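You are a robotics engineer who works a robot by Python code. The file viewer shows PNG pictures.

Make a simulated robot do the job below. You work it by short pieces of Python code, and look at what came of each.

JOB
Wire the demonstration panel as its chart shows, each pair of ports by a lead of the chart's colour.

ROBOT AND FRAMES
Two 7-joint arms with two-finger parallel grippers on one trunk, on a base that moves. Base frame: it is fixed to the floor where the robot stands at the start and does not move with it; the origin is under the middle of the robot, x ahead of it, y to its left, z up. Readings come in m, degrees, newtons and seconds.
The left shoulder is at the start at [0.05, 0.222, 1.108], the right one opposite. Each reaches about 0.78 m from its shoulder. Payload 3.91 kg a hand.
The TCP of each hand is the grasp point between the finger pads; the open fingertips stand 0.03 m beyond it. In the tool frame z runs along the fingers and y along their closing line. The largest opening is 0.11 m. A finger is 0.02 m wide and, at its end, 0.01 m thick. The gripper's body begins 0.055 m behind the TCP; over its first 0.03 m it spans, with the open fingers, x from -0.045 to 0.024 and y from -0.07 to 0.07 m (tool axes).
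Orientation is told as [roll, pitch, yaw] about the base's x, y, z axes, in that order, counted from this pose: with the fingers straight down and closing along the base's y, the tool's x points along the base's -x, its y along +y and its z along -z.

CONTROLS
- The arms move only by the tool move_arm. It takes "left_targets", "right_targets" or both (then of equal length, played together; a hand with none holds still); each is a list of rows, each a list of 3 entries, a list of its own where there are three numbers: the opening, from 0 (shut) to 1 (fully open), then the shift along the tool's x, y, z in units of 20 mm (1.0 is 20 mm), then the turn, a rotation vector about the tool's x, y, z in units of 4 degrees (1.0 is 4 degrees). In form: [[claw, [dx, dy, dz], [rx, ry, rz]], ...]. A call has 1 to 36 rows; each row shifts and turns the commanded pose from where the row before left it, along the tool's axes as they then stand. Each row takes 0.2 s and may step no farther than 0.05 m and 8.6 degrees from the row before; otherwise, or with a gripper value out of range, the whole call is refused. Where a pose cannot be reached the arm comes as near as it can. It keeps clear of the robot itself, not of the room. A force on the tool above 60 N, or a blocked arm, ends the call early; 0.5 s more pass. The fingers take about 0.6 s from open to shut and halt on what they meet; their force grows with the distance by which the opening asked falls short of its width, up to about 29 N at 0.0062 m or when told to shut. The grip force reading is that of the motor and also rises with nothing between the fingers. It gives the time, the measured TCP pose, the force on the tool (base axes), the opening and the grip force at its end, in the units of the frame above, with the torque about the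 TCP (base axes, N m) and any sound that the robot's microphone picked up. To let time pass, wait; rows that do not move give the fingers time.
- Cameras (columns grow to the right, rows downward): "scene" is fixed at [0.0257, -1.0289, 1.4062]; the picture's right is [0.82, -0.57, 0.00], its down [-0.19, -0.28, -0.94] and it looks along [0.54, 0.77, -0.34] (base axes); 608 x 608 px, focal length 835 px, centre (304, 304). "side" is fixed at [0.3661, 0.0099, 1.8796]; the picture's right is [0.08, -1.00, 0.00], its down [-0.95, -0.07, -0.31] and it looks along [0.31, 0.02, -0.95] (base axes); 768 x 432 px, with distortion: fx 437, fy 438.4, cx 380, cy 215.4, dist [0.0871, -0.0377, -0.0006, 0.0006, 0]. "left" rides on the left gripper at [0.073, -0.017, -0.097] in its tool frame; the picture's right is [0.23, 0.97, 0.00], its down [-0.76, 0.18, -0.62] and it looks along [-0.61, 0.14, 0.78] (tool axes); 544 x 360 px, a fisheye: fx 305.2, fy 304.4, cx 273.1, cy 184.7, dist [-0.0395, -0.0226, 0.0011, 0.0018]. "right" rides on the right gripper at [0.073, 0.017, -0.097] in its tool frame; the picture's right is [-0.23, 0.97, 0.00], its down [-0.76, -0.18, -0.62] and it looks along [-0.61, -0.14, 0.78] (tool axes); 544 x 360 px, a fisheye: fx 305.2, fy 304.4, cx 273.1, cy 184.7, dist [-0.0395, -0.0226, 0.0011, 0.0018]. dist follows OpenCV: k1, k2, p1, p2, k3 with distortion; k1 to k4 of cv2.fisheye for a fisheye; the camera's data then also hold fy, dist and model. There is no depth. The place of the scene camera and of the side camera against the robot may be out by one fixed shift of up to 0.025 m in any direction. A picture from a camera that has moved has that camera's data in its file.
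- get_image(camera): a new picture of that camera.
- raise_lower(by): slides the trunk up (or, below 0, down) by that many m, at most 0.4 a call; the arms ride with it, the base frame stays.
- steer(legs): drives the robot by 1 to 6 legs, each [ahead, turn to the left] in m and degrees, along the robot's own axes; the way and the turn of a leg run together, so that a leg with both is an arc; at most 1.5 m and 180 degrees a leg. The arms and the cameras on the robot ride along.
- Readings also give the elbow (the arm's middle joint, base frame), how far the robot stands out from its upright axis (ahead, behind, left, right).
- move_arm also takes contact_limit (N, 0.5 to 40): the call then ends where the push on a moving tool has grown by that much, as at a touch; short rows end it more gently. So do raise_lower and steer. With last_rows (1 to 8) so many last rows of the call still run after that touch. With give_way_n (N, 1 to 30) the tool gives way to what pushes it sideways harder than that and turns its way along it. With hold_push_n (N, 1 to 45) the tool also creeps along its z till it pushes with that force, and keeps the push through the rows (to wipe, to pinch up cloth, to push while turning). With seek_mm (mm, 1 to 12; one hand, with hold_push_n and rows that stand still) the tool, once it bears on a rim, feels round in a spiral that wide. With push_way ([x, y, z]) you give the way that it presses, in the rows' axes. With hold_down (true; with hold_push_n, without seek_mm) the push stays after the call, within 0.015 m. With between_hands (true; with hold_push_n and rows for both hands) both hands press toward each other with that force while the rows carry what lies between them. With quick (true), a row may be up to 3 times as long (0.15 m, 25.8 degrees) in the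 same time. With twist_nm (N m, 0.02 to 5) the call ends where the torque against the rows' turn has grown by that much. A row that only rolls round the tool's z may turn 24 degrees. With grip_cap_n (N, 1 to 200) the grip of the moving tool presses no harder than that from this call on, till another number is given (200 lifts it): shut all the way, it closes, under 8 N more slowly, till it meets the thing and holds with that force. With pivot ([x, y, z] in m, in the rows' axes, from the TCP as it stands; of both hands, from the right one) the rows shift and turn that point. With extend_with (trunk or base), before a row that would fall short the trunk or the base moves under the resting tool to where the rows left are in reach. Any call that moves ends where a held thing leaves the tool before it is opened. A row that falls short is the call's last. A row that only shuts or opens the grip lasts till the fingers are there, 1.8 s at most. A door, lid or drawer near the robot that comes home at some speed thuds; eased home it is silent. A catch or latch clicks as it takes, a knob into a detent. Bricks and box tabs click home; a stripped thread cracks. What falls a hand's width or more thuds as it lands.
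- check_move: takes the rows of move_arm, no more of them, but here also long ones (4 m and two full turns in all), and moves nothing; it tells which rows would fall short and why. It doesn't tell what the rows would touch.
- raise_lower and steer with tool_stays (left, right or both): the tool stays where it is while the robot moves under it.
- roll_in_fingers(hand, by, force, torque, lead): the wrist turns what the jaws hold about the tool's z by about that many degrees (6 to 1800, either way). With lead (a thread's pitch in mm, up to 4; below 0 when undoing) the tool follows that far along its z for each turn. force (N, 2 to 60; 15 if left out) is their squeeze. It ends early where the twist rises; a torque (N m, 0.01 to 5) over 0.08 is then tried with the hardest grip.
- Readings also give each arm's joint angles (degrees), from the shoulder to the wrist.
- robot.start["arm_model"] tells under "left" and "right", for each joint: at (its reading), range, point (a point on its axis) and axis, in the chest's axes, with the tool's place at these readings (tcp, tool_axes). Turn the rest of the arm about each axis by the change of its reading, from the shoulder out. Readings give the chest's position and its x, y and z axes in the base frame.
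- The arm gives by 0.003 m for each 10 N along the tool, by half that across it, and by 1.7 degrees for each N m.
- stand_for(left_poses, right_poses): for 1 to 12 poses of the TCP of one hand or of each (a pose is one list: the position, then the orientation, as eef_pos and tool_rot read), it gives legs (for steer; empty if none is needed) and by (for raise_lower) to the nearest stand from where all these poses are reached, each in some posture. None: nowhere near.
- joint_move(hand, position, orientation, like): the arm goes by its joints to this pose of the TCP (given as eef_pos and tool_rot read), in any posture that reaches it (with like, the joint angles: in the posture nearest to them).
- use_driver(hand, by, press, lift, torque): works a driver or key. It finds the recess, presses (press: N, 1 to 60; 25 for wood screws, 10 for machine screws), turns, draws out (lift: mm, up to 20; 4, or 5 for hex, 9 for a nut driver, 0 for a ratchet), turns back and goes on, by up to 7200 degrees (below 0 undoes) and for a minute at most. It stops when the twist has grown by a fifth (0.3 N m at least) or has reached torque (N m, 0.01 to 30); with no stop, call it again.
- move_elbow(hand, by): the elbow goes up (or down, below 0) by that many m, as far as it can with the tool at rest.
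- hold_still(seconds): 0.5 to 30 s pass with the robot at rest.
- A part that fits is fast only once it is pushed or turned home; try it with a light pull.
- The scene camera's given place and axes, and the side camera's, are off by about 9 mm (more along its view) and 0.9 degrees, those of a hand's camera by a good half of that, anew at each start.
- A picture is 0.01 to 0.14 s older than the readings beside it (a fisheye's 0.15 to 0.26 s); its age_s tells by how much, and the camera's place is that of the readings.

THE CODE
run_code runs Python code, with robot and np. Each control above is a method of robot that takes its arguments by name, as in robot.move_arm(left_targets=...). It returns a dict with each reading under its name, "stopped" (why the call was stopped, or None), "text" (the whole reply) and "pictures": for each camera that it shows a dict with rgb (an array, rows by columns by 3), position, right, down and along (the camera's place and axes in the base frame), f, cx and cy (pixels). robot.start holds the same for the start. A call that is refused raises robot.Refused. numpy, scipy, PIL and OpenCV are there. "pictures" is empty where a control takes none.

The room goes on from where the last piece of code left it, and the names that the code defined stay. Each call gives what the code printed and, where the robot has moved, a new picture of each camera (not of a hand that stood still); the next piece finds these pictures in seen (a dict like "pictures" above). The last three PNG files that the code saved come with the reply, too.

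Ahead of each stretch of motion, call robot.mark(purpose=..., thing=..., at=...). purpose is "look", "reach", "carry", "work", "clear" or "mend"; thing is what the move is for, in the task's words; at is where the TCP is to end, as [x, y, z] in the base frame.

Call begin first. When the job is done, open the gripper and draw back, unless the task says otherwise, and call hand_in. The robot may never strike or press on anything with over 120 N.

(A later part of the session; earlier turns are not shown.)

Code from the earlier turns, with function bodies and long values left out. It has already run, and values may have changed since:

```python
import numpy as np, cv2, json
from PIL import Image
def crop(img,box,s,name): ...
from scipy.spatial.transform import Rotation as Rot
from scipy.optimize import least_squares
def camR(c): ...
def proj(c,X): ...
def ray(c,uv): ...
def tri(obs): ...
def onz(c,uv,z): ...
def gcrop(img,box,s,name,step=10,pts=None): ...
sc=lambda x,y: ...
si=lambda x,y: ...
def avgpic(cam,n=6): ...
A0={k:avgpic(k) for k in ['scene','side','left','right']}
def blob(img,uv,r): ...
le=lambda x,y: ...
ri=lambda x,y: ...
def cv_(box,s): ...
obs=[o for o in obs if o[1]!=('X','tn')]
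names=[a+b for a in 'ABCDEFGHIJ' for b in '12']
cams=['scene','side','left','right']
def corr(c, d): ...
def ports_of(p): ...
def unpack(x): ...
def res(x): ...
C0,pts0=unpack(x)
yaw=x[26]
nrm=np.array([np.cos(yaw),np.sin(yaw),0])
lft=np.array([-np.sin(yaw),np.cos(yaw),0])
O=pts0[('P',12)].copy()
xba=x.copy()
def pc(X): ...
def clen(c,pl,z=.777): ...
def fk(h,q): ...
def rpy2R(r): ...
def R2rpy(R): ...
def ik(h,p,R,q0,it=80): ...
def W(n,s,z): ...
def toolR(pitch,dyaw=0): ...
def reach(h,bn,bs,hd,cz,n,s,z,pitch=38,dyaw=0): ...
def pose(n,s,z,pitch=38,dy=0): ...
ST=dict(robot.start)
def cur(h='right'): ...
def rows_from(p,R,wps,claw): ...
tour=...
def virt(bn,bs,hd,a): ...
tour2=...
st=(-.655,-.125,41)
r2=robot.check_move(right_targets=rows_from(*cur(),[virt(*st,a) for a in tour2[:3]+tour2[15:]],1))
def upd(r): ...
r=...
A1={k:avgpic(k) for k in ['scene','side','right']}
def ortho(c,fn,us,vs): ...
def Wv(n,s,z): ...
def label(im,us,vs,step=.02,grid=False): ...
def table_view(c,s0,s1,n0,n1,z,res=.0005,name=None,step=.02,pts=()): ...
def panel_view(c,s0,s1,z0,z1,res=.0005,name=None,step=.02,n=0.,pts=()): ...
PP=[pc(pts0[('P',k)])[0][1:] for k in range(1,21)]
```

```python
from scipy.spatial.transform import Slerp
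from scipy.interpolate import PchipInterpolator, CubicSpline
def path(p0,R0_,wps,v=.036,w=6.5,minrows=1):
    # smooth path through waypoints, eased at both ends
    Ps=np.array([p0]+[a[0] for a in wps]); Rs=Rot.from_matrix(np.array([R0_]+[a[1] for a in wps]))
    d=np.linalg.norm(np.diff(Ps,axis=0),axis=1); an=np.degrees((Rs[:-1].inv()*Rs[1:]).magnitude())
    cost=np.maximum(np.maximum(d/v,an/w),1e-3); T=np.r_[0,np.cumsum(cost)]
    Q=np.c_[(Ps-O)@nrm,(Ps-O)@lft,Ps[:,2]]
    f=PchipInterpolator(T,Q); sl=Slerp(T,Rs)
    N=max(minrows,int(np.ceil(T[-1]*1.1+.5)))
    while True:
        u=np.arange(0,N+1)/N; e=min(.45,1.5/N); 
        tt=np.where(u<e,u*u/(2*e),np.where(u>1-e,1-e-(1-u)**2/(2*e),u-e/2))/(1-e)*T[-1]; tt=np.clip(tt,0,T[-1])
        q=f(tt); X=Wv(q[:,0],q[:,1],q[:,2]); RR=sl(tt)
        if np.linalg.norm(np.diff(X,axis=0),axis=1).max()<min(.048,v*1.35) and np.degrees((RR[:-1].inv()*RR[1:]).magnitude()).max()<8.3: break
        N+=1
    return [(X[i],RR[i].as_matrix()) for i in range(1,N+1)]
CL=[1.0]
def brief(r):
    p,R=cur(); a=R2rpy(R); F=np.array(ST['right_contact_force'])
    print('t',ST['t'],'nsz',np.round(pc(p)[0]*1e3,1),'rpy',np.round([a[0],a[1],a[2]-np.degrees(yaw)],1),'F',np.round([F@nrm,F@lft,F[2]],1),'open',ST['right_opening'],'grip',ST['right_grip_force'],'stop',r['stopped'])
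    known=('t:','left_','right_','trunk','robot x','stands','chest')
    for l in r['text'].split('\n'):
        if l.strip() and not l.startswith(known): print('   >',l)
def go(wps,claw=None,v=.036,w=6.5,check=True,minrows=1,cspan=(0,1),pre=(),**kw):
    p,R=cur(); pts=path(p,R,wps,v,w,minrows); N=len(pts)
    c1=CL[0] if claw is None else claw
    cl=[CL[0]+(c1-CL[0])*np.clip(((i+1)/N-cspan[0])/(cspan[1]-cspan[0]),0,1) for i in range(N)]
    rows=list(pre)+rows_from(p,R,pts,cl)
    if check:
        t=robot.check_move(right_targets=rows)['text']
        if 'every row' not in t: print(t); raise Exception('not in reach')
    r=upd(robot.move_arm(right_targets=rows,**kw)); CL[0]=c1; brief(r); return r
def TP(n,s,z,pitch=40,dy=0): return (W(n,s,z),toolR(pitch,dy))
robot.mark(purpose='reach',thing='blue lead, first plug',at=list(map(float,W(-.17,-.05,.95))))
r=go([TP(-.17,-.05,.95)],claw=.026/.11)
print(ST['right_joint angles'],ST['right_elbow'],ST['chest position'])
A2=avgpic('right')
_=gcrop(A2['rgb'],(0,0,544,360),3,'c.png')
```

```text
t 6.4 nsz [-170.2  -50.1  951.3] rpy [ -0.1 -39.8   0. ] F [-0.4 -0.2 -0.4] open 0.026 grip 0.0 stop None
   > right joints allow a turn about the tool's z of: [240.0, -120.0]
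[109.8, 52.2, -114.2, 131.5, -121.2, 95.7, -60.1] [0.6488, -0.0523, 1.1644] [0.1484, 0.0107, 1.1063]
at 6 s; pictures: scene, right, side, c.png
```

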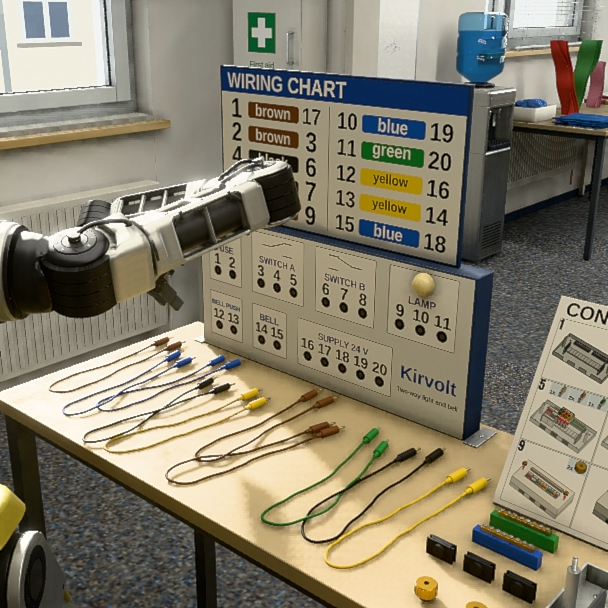

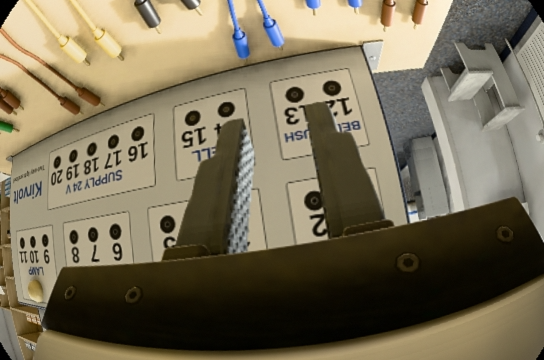

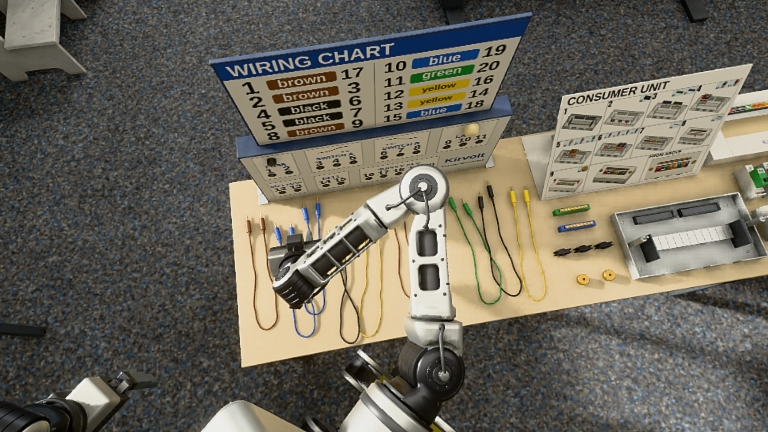

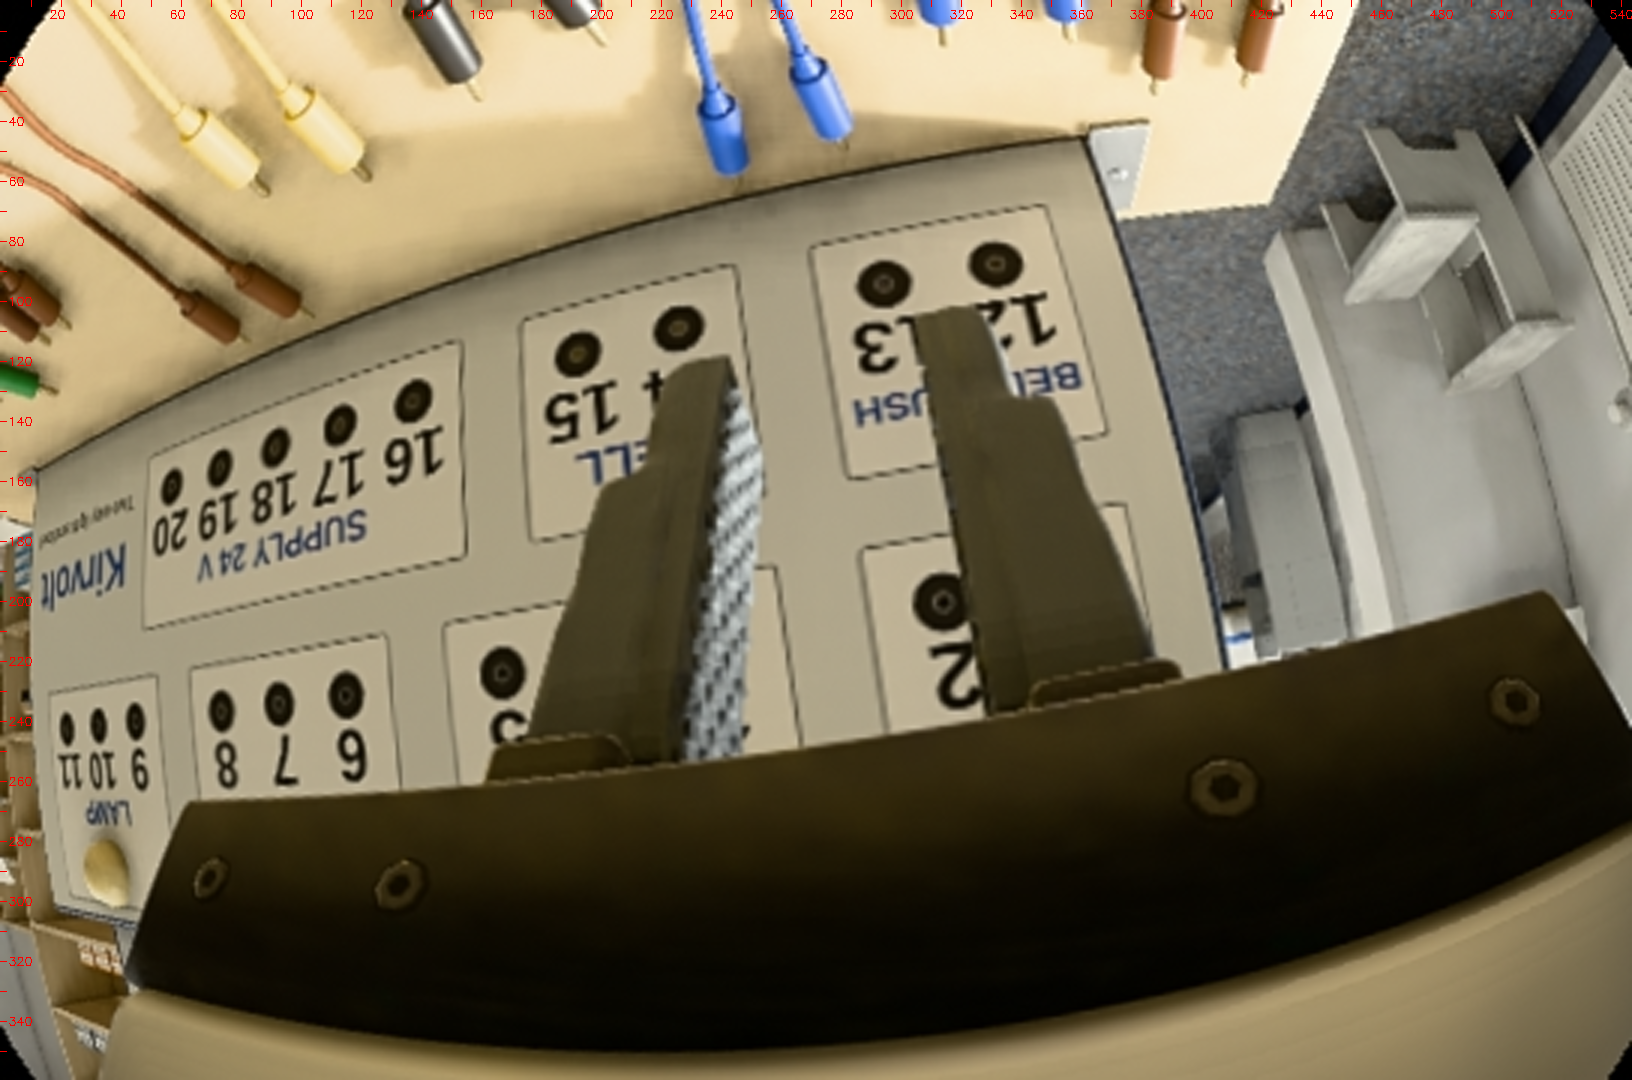

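```python
a=gcrop(A2['rgb'],(210,90,350,170),8,None)
b=np.hstack([gcrop(A0['right']['rgb'],(130,125,200,205),8,None),gcrop(A0['right']['rgb'],(380,75,450,155),8,None)])
Image.fromarray(np.vstack([a,b])).save('a.png')
_=panel_view(A2,.08,-.56,1.05,.76,name='b.png',pts=PP)
_=table_view(A2,.17,-.56,.02,-.2,.781,name='c.png',pts=[pc(pts0[('G',k)])[0][:2] for k in names])
```

```text
at 6 s; pictures: a.png, b.png, c.png
```

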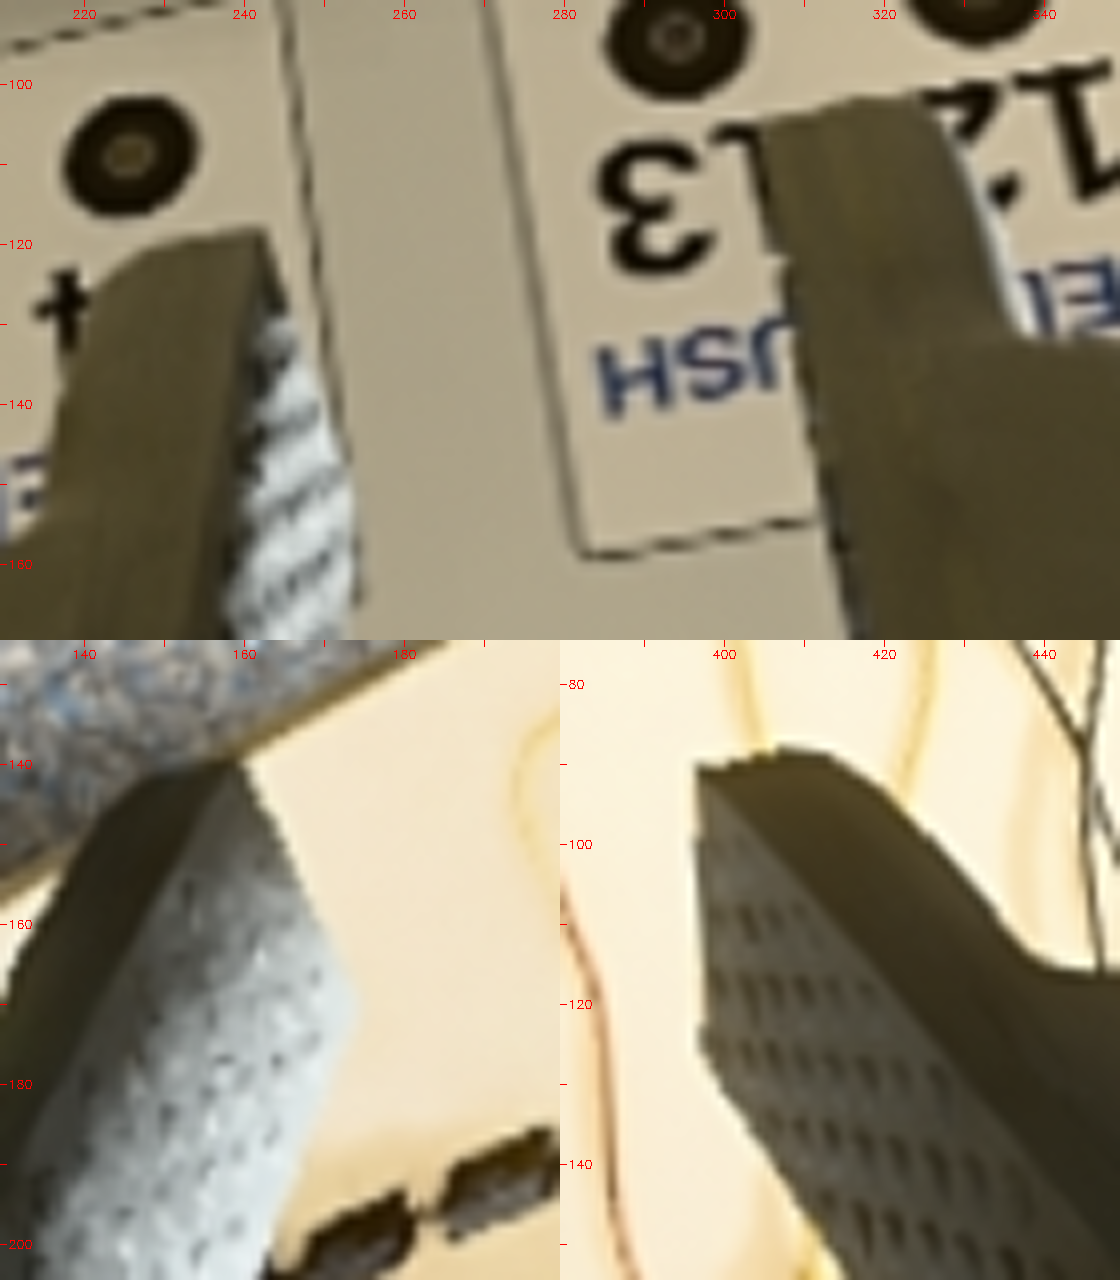

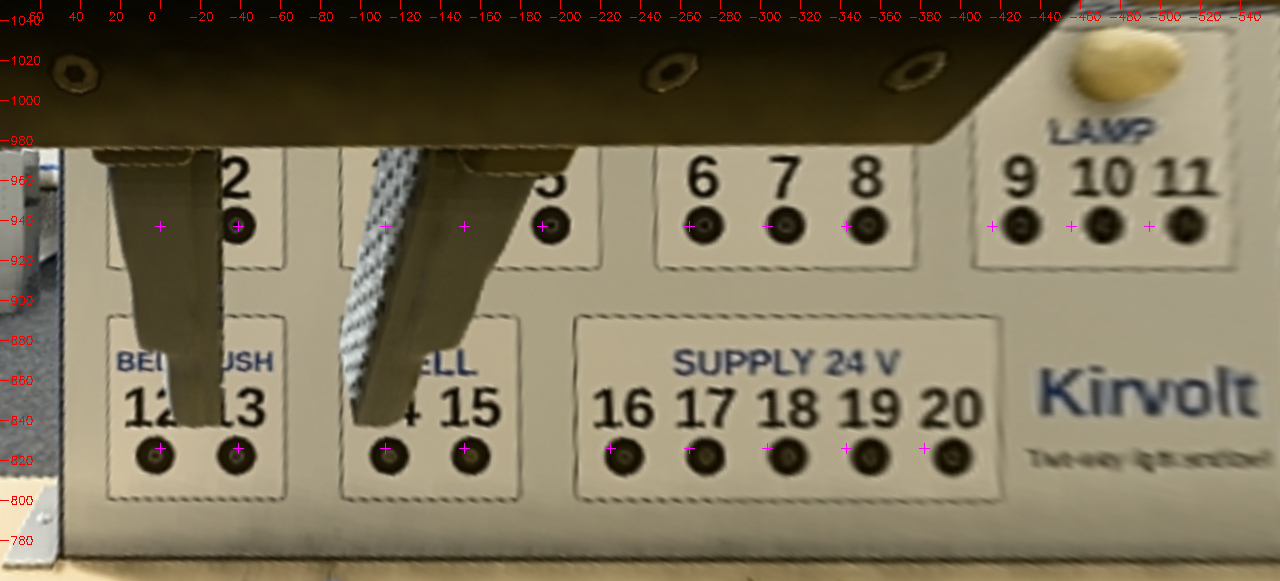

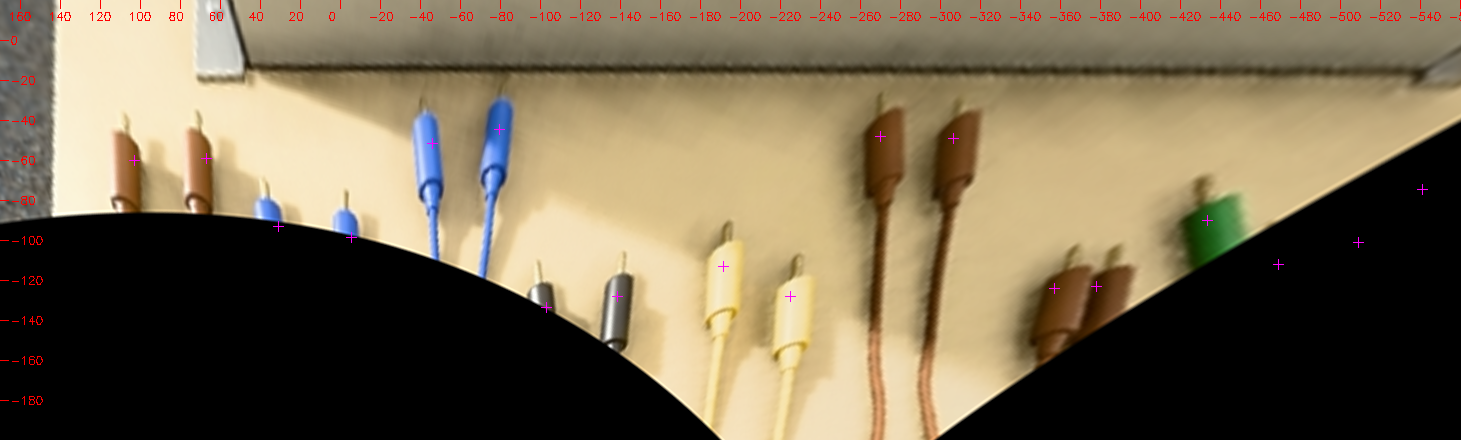

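```python
from scipy.ndimage import map_coordinates, gaussian_filter
def port_fit(c,s,z,search=.012,r0=.0095):
    res=.00025; h=search+.016; us=np.arange(s+h,s-h,-res); vs=np.arange(z+h,z-h,-res)
    im=ortho(c,lambda u,v:Wv(0.,u,v),us,vs).astype(np.float32).mean(2)
    k=int((r0+.003)/res); yy,xx=np.mgrid[-k:k+1,-k:k+1]*res; rr=np.hypot(xx,yy)
    a=((rr>r0*.55)&(rr<r0-.0008)).astype(np.float32); b=((rr>r0+.0008)&(rr<r0+.003)).astype(np.float32)
    resp=cv2.filter2D(np.log(im+20),-1,b/b.sum()-a/a.sum()); m=int(.016/res); sub=resp[m:-m,m:-m]
    iy,ix=np.unravel_index(sub.argmax(),sub.shape); cx,cy=ix+m,iy+m
    g=gaussian_filter(im,1.5); an=np.radians(np.arange(0,360,6)); rs=np.arange(r0-.003,r0+.003,res/2)/res; E=[]
    for t in an:
        pr=map_coordinates(g,[cy+rs*np.sin(t),cx+rs*np.cos(t)],order=1); lo,hi=pr[:8].min(),pr[-10:].max()
        if hi-lo<45 or lo>75: continue
        j=np.argmax(pr>(lo+hi)/2)
        if j<1: continue
        rr_=rs[j-1]+(rs[1]-rs[0])*((lo+hi)/2-pr[j-1])/(pr[j]-pr[j-1]); E.append([cx+rr_*np.cos(t),cy+rr_*np.sin(t)])
    if len(E)<15: return None
    E=np.array(E); f=least_squares(lambda p:np.r_[np.hypot(E[:,0]-p[0],E[:,1]-p[1])-p[2],.3*(p[2]-r0/res)],[cx,cy,r0/res],loss='cauchy',f_scale=.8)
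    sz=np.array([us[0]-f.x[0]*res,vs[0]-f.x[1]*res]); inl=(np.abs(f.fun[:-1])<1.6).sum()
    return dict(sz=sz,uv=proj(c,W(0,*sz))[0],r=f.x[2]*res,inl=inl,resp=sub.max())
HV=[]  # hand views: (cam, observations)
def addview(c,ks,guess,extra=()):
    ob=[]
    for k in ks:
        f=port_fit(c,*guess(k))
        if f and f['inl']>=35: ob.append((('P',k),f['uv']))
        print(k,None if not f else (np.round(f['sz']*1e3,1),round(f['r']*1e3,1),int(f['inl'])),end='; ')
    print(); HV.append((c,ob+list(extra)))
tv=lambda c,x,y:proj(c,W(.02-y*.0005,.17-x*.0005,.781))[0]
addview(A1['right'],[1,2,5,6,7,8,12,13,15,16,17,18,19,20],lambda k:(PP[k-1][0]*1.04-.007,PP[k-1][1]),
   [(('G',n),tv(A1['right'],*p)) for n,p in dict(A1=(145,166),A2=(218,165),B1=(290,234),B2=(366,247),C1=(449,151),C2=(519,136),D1=(564,317),D2=(640,308),E1=(749,277),E2=(816,312),F1=(912,145),F2=(985,146),G1=(1090,299),G2=(1131,299)).items()])
addview(A2,[2,5,6,7,8,9,10,11,12,13,14,15,16,17,18,19,20],lambda k:(PP[k-1][0]*1.04+.003,PP[k-1][1]),
   [(('G',n),tv(A2,*p)) for n,p in dict(A1=(126,171),A2=(198,171),C1=(428,153),C2=(497,139),E1=(724,283),E2=(794,316),F1=(885,151),F2=(957,154)).items()])
FING=[((1,-1,.026),(242.1,118.2)),((1,1,.026),(303.2,104.9)),((-1,-1,.026),(253.2,146.5)),((1,-1,.1096),(159.6,139.2)),((-1,-1,.1096),(174.0,169.5)),((1,1,.1096),(396.6,90.0)),((-1,1,.1096),(397.0,126.0))]
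p_,R_=cur()
CT=dict(A2); CT['position']=R_.T@(A2['position']-p_); CT['right'],CT['down'],CT['along']=camR(A2)@R_; del CT['rgb']
print(CT)
def hc(c,h):
    c=corr(c,h[:6]); c['f']=305.2*(1+h[6]); c['fy']=304.4*(1+h[6]); c['cx']=273.1+h[7]; c['cy']=184.7+h[8]; return c
def res2(x,verbose=False):
    C,pts=unpack(x); h=np.r_[x[18:24],x[78:81]]; r=[]; rep={}
    C['right']=hc(A0['right'],h)
    bo=x[84:87]; Rb=Rot.from_euler('z',bo[2]).as_matrix()
    for c,k,uv in obs:
        X=pts[k]
        if c in('left','right'): X=Rb@X+np.r_[bo[:2],0]
        e=proj(C[c],X)[0]-uv; rep.setdefault(c,[]).append(e); r+=list(e/(.25 if k[0]=='P' else .45 if k[0]=='G' else .8))
    for j,(c,ob) in enumerate(HV):
        d=x[87+6*j:93+6*j]; cc=corr(hc(c,h),d); r+=list(d[:3]/np.radians(.08))+list(d[3:]/.0004)
        e=proj(cc,np.array([pts[k] for k,uv in ob]))-np.array([uv for k,uv in ob]); rep['hv%d'%j]=e
        r+=list((e/np.array([.2 if k[0]=='P' else .8 for k,uv in ob])[:,None]).ravel())
    ct=hc(CT,h); fw,fz,fo=x[81:84]
    for (a,b,o),uv in FING:
        e=proj(ct,[a*fw,b*(o/2+fo),fz])[0]-uv; rep.setdefault('f',[]).append(e); r+=list(e/.5)
    r+=[(fw-.01)/.001,(fz-.03)/.0007,fo/.0007]
    for i,k in enumerate(cams):
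        r+=list(x[6*i:6*i+3]/np.radians(.55 if i<2 else .3)); r+=list(x[6*i+3:6*i+6]/(.012 if i<2 else .003))
    r+=[x[78]/.01,x[79]/2,x[80]/2,bo[0]/.005,bo[1]/.005,bo[2]/.01]
    if verbose:
        for k,v in rep.items(): print(k,np.sqrt(np.mean(np.square(v))).round(2),end='; ')
        print(np.round(rep['f'],1).tolist())
    return np.array(r)
def solve(x):
    x=np.r_[x,np.zeros(87+6*len(HV)-len(x))]
    S=least_squares(res2,x,loss='soft_l1',f_scale=2,x_scale='jac'); x=S.x; res2(x,True); sig=np.sqrt(np.diag(np.linalg.inv(S.jac.T@S.jac)))
    for i,k in enumerate(cams): print(k,np.degrees(x[6*i:6*i+3]),x[6*i+3:6*i+6])
    print('panel',x[24:32],np.degrees(x[26]),'\n sig',sig[24:32],'\nintr',x[78:81],'fing',x[81:84],'base',x[84:87]); print(np.round(x[87:].reshape(-1,6)*[57.3,57.3,57.3,1e3,1e3,1e3],2))
    return x
x2=solve(np.r_[xba,0,0,0,.01,.03,0])
```

```text
1 (array([ -6.7, 938.7]), np.float64(9.3), 56); 2 (array([-47. , 938.9]), np.float64(9.4), 55); 5 (array([-203.8,  938.8]), np.float64(9.4), 60); 6 (array([-280.1,  938.6]), np.float64(9.4), 60); 7 (array([-320.7,  938.7]), np.float64(9.4), 60); 8 (array([-361.5,  938.7]), np.float64(9.4), 58); 12 (array([ -7.3, 823. ]), np.float64(9.5), 49); 13 (array([-47.7, 823. ]), np.float64(9.4), 57); 15 (array([-164.3,  822.8]), np.float64(9.4), 55); 16 (array([-240.7,  822.6]), np.float64(9.4), 57); 17 (array([-281.5,  822.7]), np.float64(9.4), 60); 18 (array([-322.1,  822.6]), np.float64(9.4), 54); 19 (array([-363.2,  822.5]), np.float64(9.4), 55); 20 (array([-404.1,  822.3]), np.float64(9.5), 56); 
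2 (array([-38.1, 937.5]), np.float64(9.4), 44); 5 (array([-195.3,  937.6]), np.float64(9.6), 60); 6 (array([-271.8,  937.6]), np.float64(9.6), 60); 7 (array([-312.7,  937.6]), np.float64(9.5), 60); 8 (array([-353.7,  937.5]), np.float64(9.5), 60); 9 (array([-430.6,  937.6]), np.float64(9.5), 60); 10 (array([-471.7,  937.6]), np.float64(9.5), 60); 11 (array([-512.9,  937.6]), np.float64(9.6), 59); 12 (array([  2.6, 822.5]), np.float64(9.6), 60); 13 (array([-38. , 822.4]), np.float64(9.6), 60); 14 (array([-114.4,  822.3]), np.float64(9.6), 58); 15 (array([-155.2,  822.3]), np.float64(9.6), 60); 16 (array([-231.9,  821.9]), np.float64(9.7), 58); 17 (array([-272.7,  821.9]), np.float64(9.6), 59); 18 (array([-313.9,  821.9]), np.float64(9.6), 59); 19 (array([-355. ,  821.8]), np.float64(9.6), 60); 20 (array([-396.1,  821.7]), np.float64(9.6), 60); 
{'position': array([ 0.074 ,  0.0181, -0.0968]), 'right': array([-0.2262,  0.9741,  0.0013]), 'down': array([-0.7607, -0.1758, -0.6249]), 'along': array([-0.6085, -0.1424,  0.7807]), 'f': 305.2, 'cx': 273.1, 'cy': 184.7, 'fy': 304.4, 'dist': array([-0.0395, -0.0226,  0.0011,  0.0018]), 'model': 'fisheye', 'age_s': 0.188, 'sd': 5.299102783203125}
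scene 0.15; side 0.17; left 0.28; right 0.21; hv0 0.18; hv1 0.32; f 1.42; [[0.4, -0.4], [0.3, 0.2], [0.1, 5.1], [-0.5, -0.3], [-0.3, -0.7], [-0.7, 0.4], [0.1, -0.3]]
scene [-0.4187  0.4227 -0.3313] [-0.0001 -0.0145 -0.0178]
side [-0.0853  0.2437  0.5272] [-0.0026 -0.     -0.0065]
left [-0.0388 -0.4767  0.4818] [-0.0034 -0.0002 -0.0084]
right [-0.4906  0.1155  0.1368] [-0.0028  0.0036  0.013 ]
panel [0.7562 0.2911 0.243  0.8303 0.1113 0.0393 0.0344 0.7852] 13.923499895041838 
 sig [0.001  0.0006 0.0022 0.001  0.0004 0.0001 0.0002 0.0011] 
intr [ 0.0007  0.3145 -0.1751] fing [0.0091 0.0301 0.0005] base [-0.0013 -0.003   0.0005]
[[-0.01 -0.   -0.03 -0.05 -0.07  0.06]
 [ 0.    0.01 -0.    0.03 -0.02 -0.01]]
at 6 s; pictures: none, as the robot has not moved
```

```python
FING=[f for i,f in enumerate(FING) if i!=2]
CT['position']=np.array([.073,.0173,-.0968])
x2=solve(x2)
def adopt(x):
    global O,yaw,nrm,lft,C0,pts0,HE,PP,ZP
    C0,pts0=unpack(x); yaw=x[26]; nrm=np.array([np.cos(yaw),np.sin(yaw),0]); lft=np.array([-np.sin(yaw),np.cos(yaw),0]); O=pts0[('P',12)].copy(); O[2]=0
    HE=np.r_[x[18:24],x[78:81]]; PP=[pc(pts0[('P',k)])[0][1:] for k in range(1,21)]; ZP=x[31]
adopt(x2)
def fix(c,k='right'):
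    if k=='right': return hc(c,HE)
    d=dict(C0[k]); d['rgb']=c['rgb']; return d
_=panel_view(fix(A2),.06,-.2,.86,.76,res=.0002,name='b.png',step=.01,pts=PP)
_=table_view(fix(A2),.05,-.33,.01,-.18,ZP,res=.00025,name='c.png',step=.01,pts=[pc(pts0[('G',k)])[0][:2] for k in names])
_=table_view(fix(A1['right']),.05,-.33,.01,-.18,ZP,res=.00025,name='a.png',step=.01,pts=[pc(pts0[('G',k)])[0][:2] for k in names])
for k in names: print(k,np.round(pc(pts0[('G',k)])[0]*1e3,1),end=';')
```

```text
scene 0.15; side 0.17; left 0.28; right 0.22; hv0 0.18; hv1 0.33; f 0.34; [[0.4, -0.4], [0.3, 0.2], [-0.6, -0.2], [-0.1, -0.2], [-0.6, 0.3], [0.2, 0.3]]
scene [-0.4194  0.4186 -0.3325] [-0.0004 -0.0138 -0.0195]
side [-0.0859  0.2385  0.5223] [-0.0026  0.0008 -0.0073]
left [-0.0166 -0.447   0.4813] [-0.0026 -0.0004 -0.0085]
right [-0.4886  0.1116  0.1407] [-0.0023  0.0026  0.0121]
panel [0.7556 0.2915 0.2431 0.8294 0.1114 0.0394 0.0345 0.7842] 13.928917495327722 
 sig [0.001  0.0006 0.0022 0.001  0.0004 0.0001 0.0002 0.0011] 
intr [ 0.0014  0.3022 -0.2546] fing [0.0093 0.03   0.0005] base [-0.0008 -0.0021  0.0004]
[[-0.03  0.02 -0.04  0.06  0.02  0.13]
 [ 0.   -0.02 -0.01 -0.12 -0.01 -0.04]]
A1 [-59.8 103.6 784.2];A2 [-58.9  67.8 784.2];B1 [-93.2  31.1 784.2];B2 [-98.9  -5.7 784.2];C1 [-51.2 -45.9 784.2];C2 [-43.9 -79.8 784.2];D1 [-133.6 -103.4  784.2];D2 [-128.6 -139.5  784.2];E1 [-113.2 -192.5  784.2];E2 [-129.1 -226.4  784.2];F1 [ -47.8 -271.7  784.2];F2 [ -48.8 -308.   784.2];G1 [-124.2 -359.1  784.2];G2 [-123.6 -379.7  784.2];H1 [ -90.1 -435.9  784.2];H2 [-112.4 -471.6  784.2];I1 [-101.2 -511.5  784.2];I2 [ -74.8 -543.8  784.2];J1 [-101.2 -598.3  784.2];J2 [-105.3 -634.6  784.2];
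at 6 s; pictures: b.png, c.png, a.png
```

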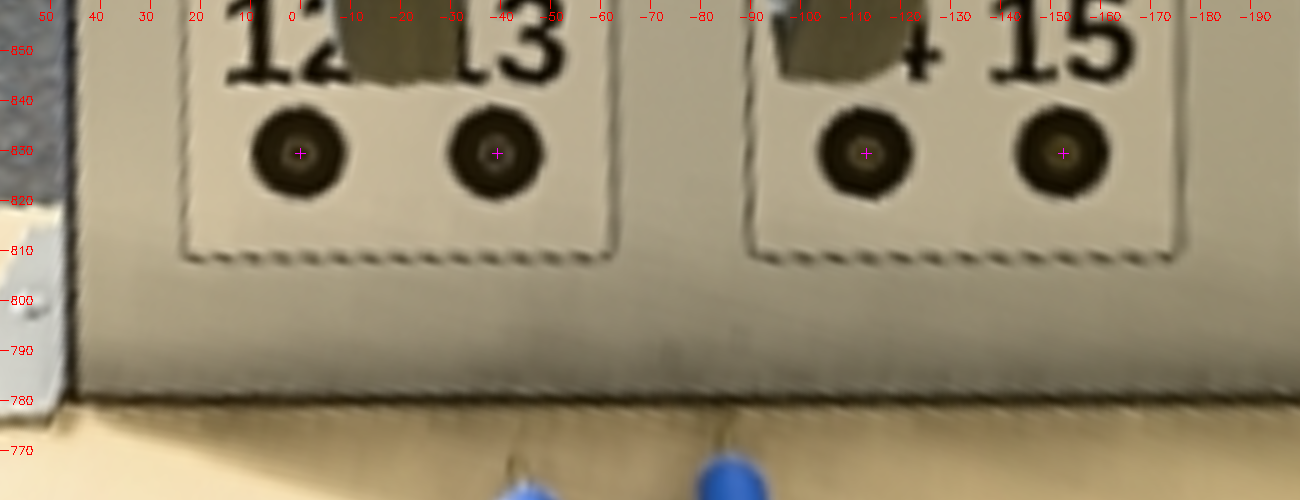

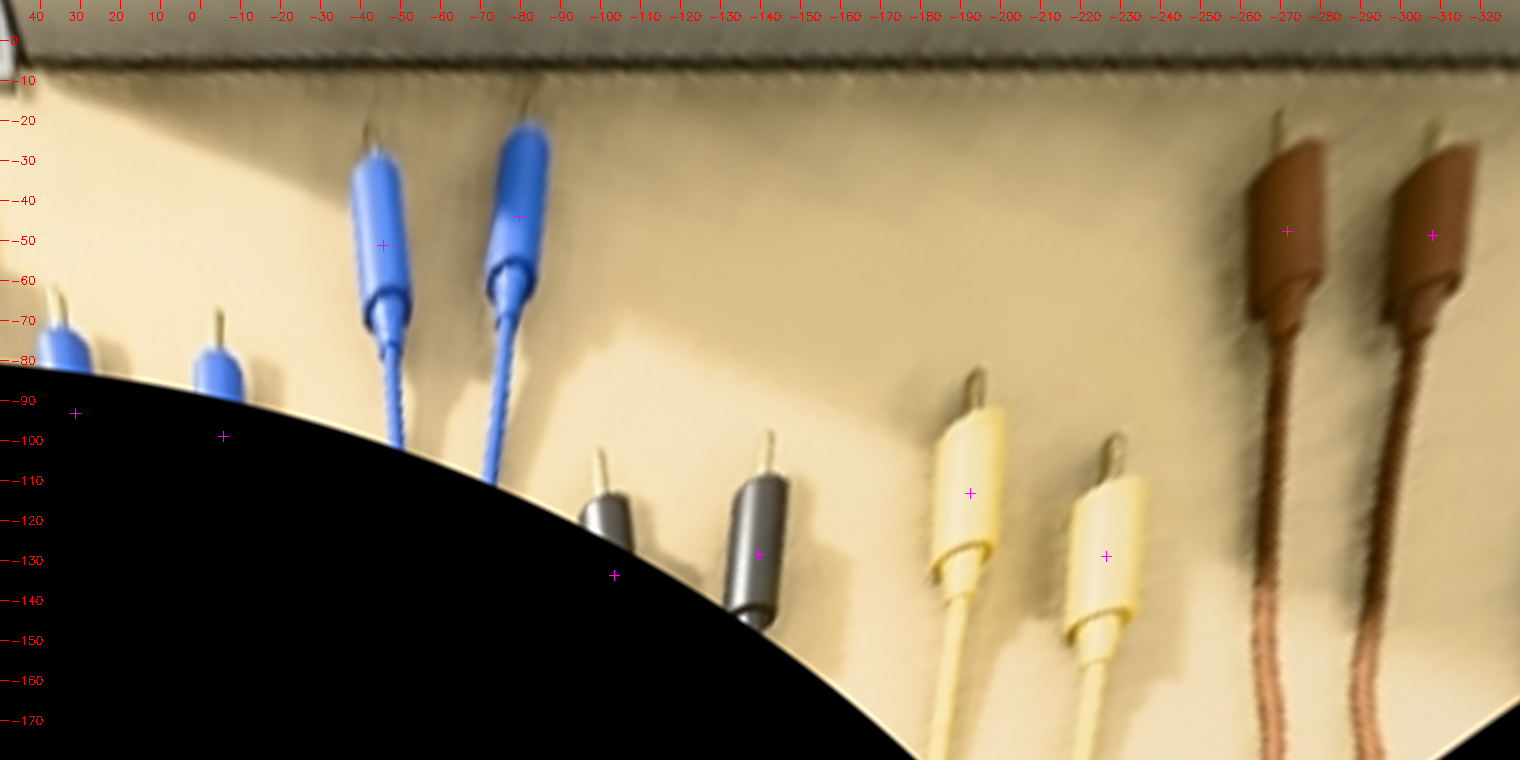

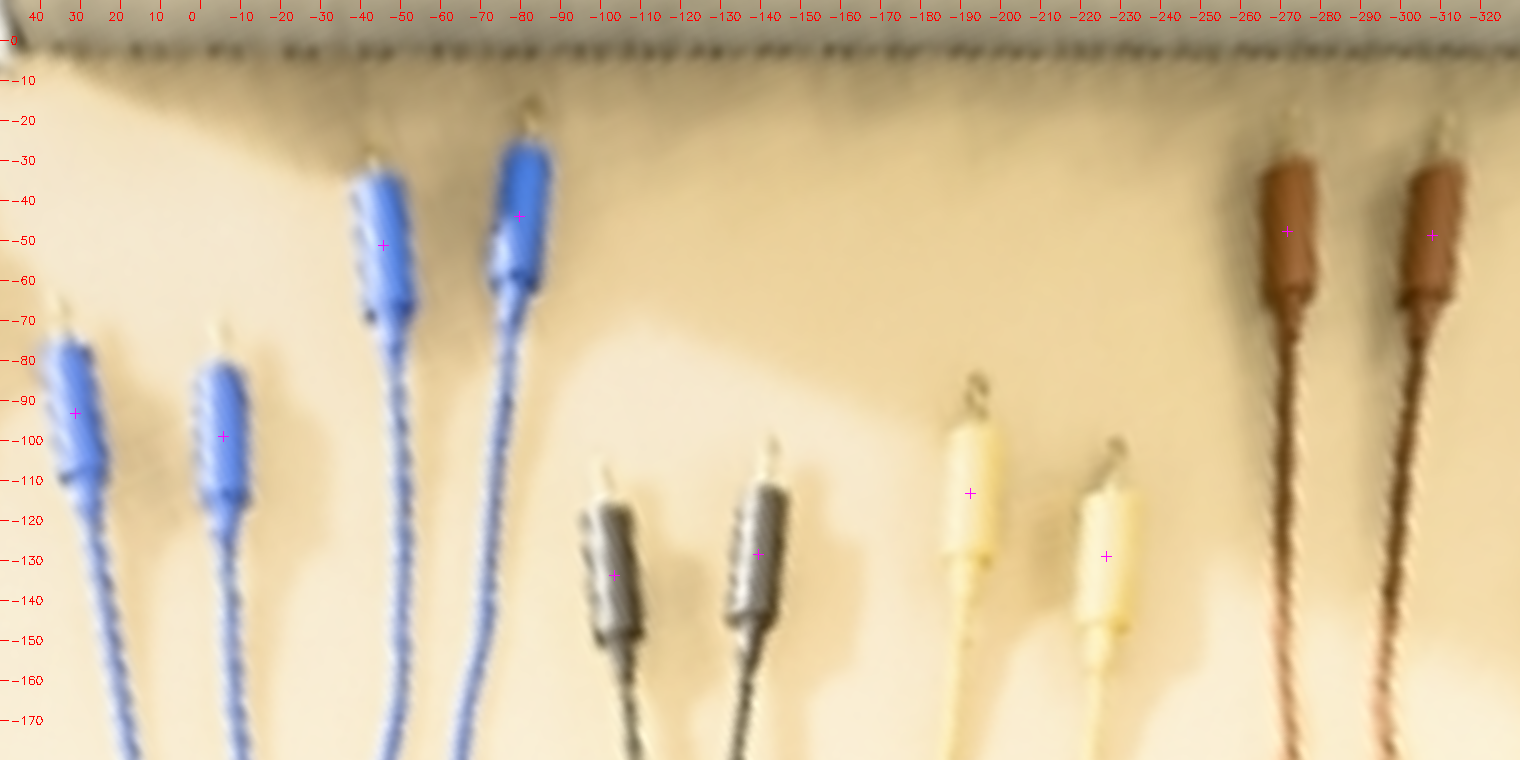

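```python
ZT=.7785; PIT=40; FWD=.018; UPZ=.0301
def gp(n,s,dy=0,dz=0,back=0):
    a=np.radians(dy); return TP(n-(FWD+back)*np.cos(a),s-(FWD+back)*np.sin(a),ZT+UPZ+dz,PIT,dy)
def plug_wire(cen,ax):
    ax=ax/np.linalg.norm(ax); u=np.cross(ax,[0,0,1.]); u/=np.linalg.norm(u); v=np.cross(ax,u); t=np.radians(np.arange(0,361,15))
    ring=lambda a,r:cen+a*ax+r*(np.outer(np.cos(t),u)+np.outer(np.sin(t),v))
    return [ring(.016,.006),ring(-.016,.006),ring(-.026,.0025),ring(.029,.0018)]
def draw(c,wires,box,s,name=None,pts=None,flip=True):
    im=gcrop(c['rgb'],box,s,None,step=1000,pts=pts)
    for w_ in wires:
        uv=(proj(c,w_)-box[:2]+.5)*s; cv2.polylines(im,[np.round(uv*4).astype(np.int32)],False,(255,0,255),1,cv2.LINE_AA,2)
    if flip: im=np.ascontiguousarray(im[::-1,::-1])
    if name: Image.fromarray(im).save(name)
    return im
def axis(dy): a=np.radians(dy); return np.cos(a)*nrm+np.sin(a)*lft
robot.mark(purpose='reach',thing='blue lead, first plug',at=list(map(float,gp(-.0512,-.0457,5)[0])))
r=go([gp(-.0512,-.0457,5,dz=.03,back=.008)])
A3=avgpic('right'); c=fix(A3)
_=draw(c,plug_wire(W(-.0512,-.0457,ZP),axis(5))+plug_wire(W(-.0439,-.0798,ZP),axis(-6)),(150,0,400,220),5,'a.png',pts=proj(c,[pts0[('P',k)] for k in range(12,21)]))
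_=table_view(c,.02,-.13,.0,-.13,ZP,res=.00015,name='c.png',step=.01,pts=[pc(pts0[('G',k)])[0][:2] for k in names])
```

```text
t 8.0 nsz [-77.1 -47.2 837.8] rpy [ -0.3 -40.2   5.2] F [-0.1 -0.1  0.5] open 0.026 grip 0.1 stop None
   > right joints allow a turn about the tool's z of: [280.0, -110.0]
at 8 s; pictures: scene, right, side, a.png, c.png
```

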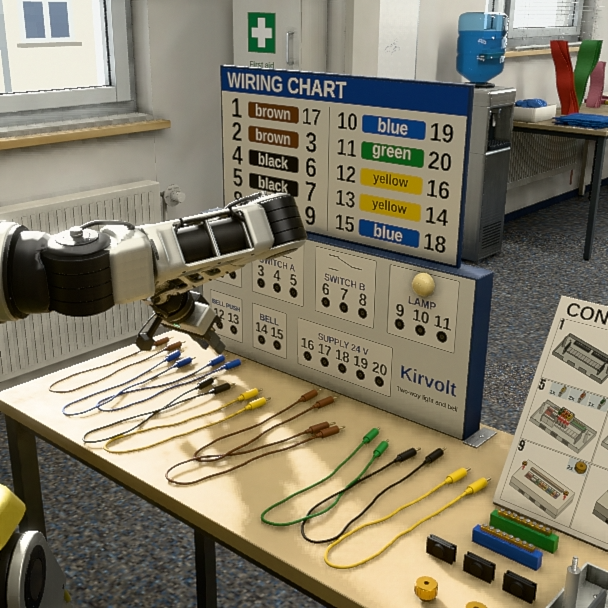

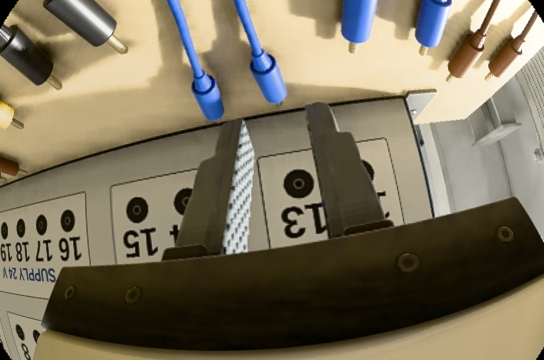

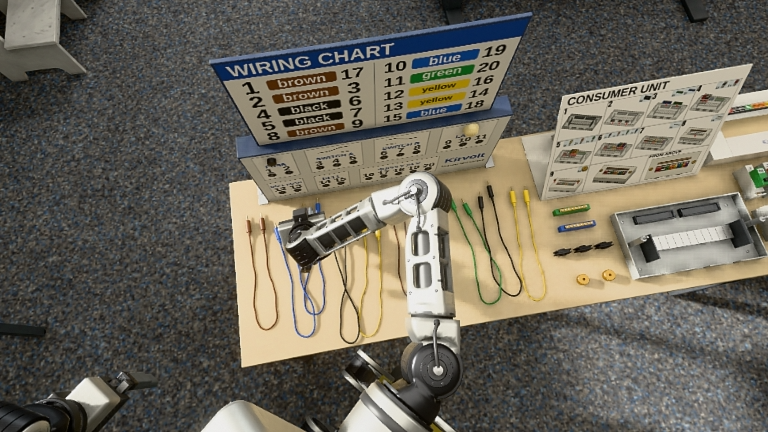

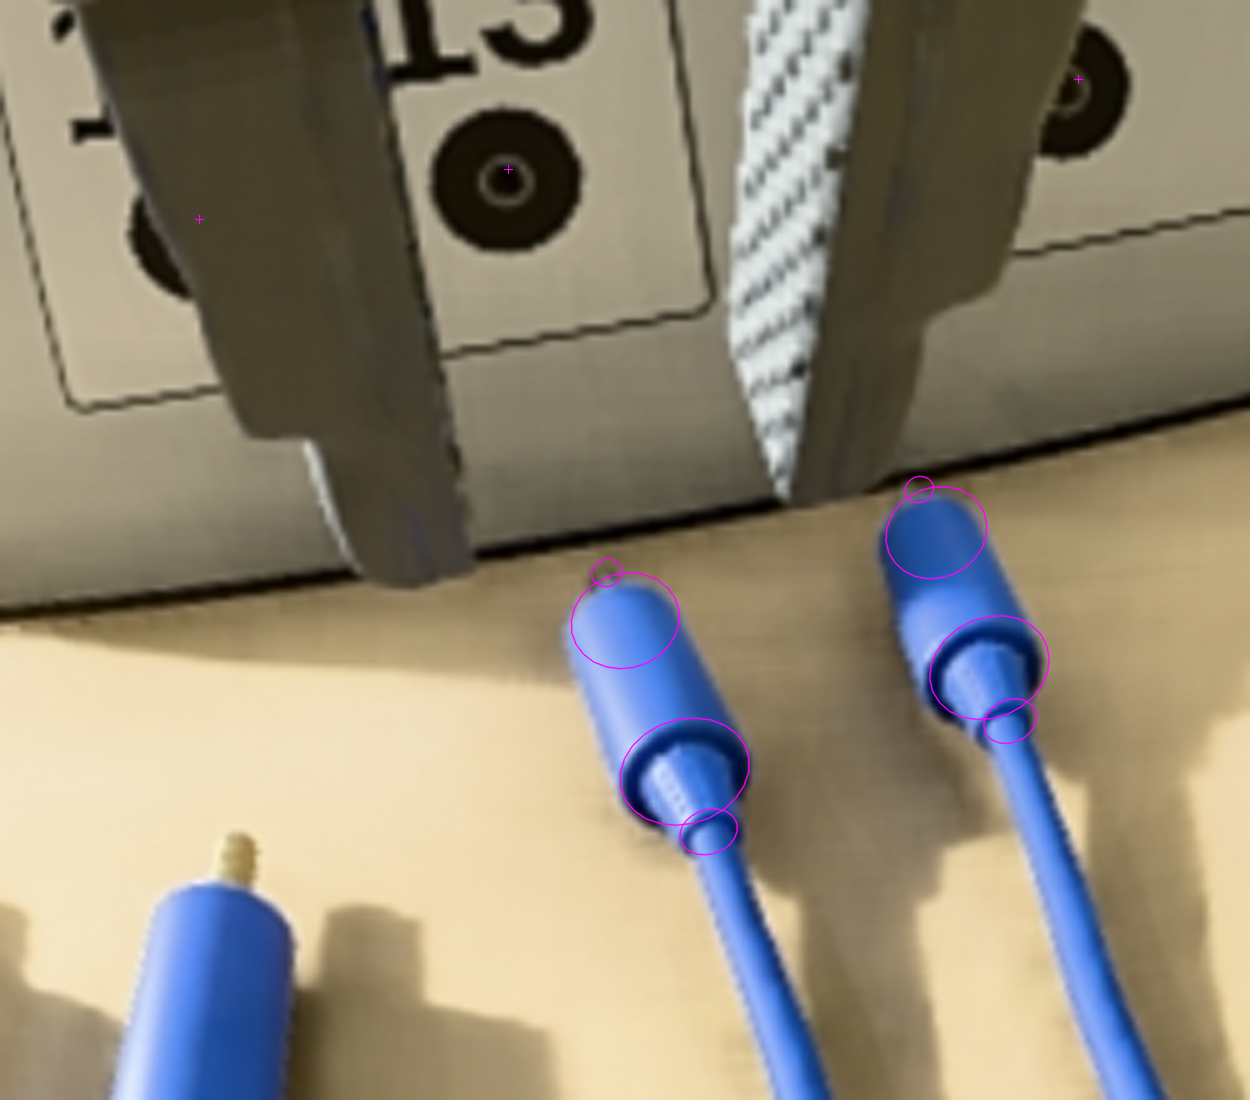

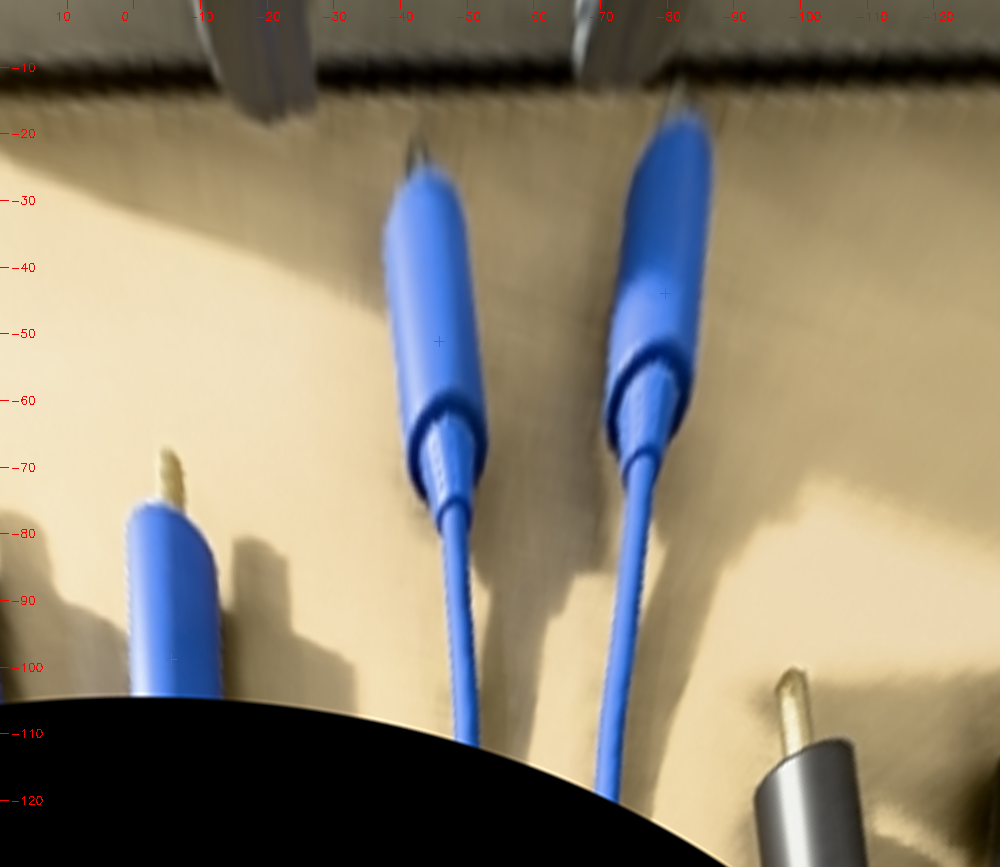

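```python
addview(A3,[13,15,16,17,18,19],lambda k:PP[k-1])
r=go([gp(-.0515,-.0452,5,dz=.012),gp(-.0515,-.0452,5,dz=-.003)],v=.005,contact_limit=2.5)
A4=avgpic('right',3); c=fix(A4)
_=draw(c,plug_wire(W(-.0512,-.0457,ZP),axis(5)),(150,0,400,220),5,'a.png',pts=proj(c,[pts0[('P',k)] for k in range(12,21)]))
```

```text
13 (array([-35. , 824.1]), np.float64(9.9), 60); 15 (array([-153.6,  824.7]), np.float64(9.8), 60); 16 (array([-230.,  825.]), np.float64(9.6), 60); 17 (array([-270.5,  825.1]), np.float64(9.6), 60); 18 (array([-310.9,  825.3]), np.float64(9.5), 60); 19 (array([-351. ,  825.5]), np.float64(9.4), 58); 
t 10.2 nsz [-67.6 -47.3 810.6] rpy [  0.2 -39.9   4.9] F [ 0.  -0.2 -0.1] open 0.026 grip 0.0 stop stopped in row 8 (right hand): the force on the tool changed by as much as was asked; the commanded pose now lies on the row's line, as far along as the tool got
   > right joints allow a turn about the tool's z of: [270.0, -110.0]
   > stopped in row 8 (right hand): the force on the tool changed by as much as was asked; the commanded pose now lies on the row's line, as far along as the tool got
at 10 s; pictures: scene, right, side, a.png
```

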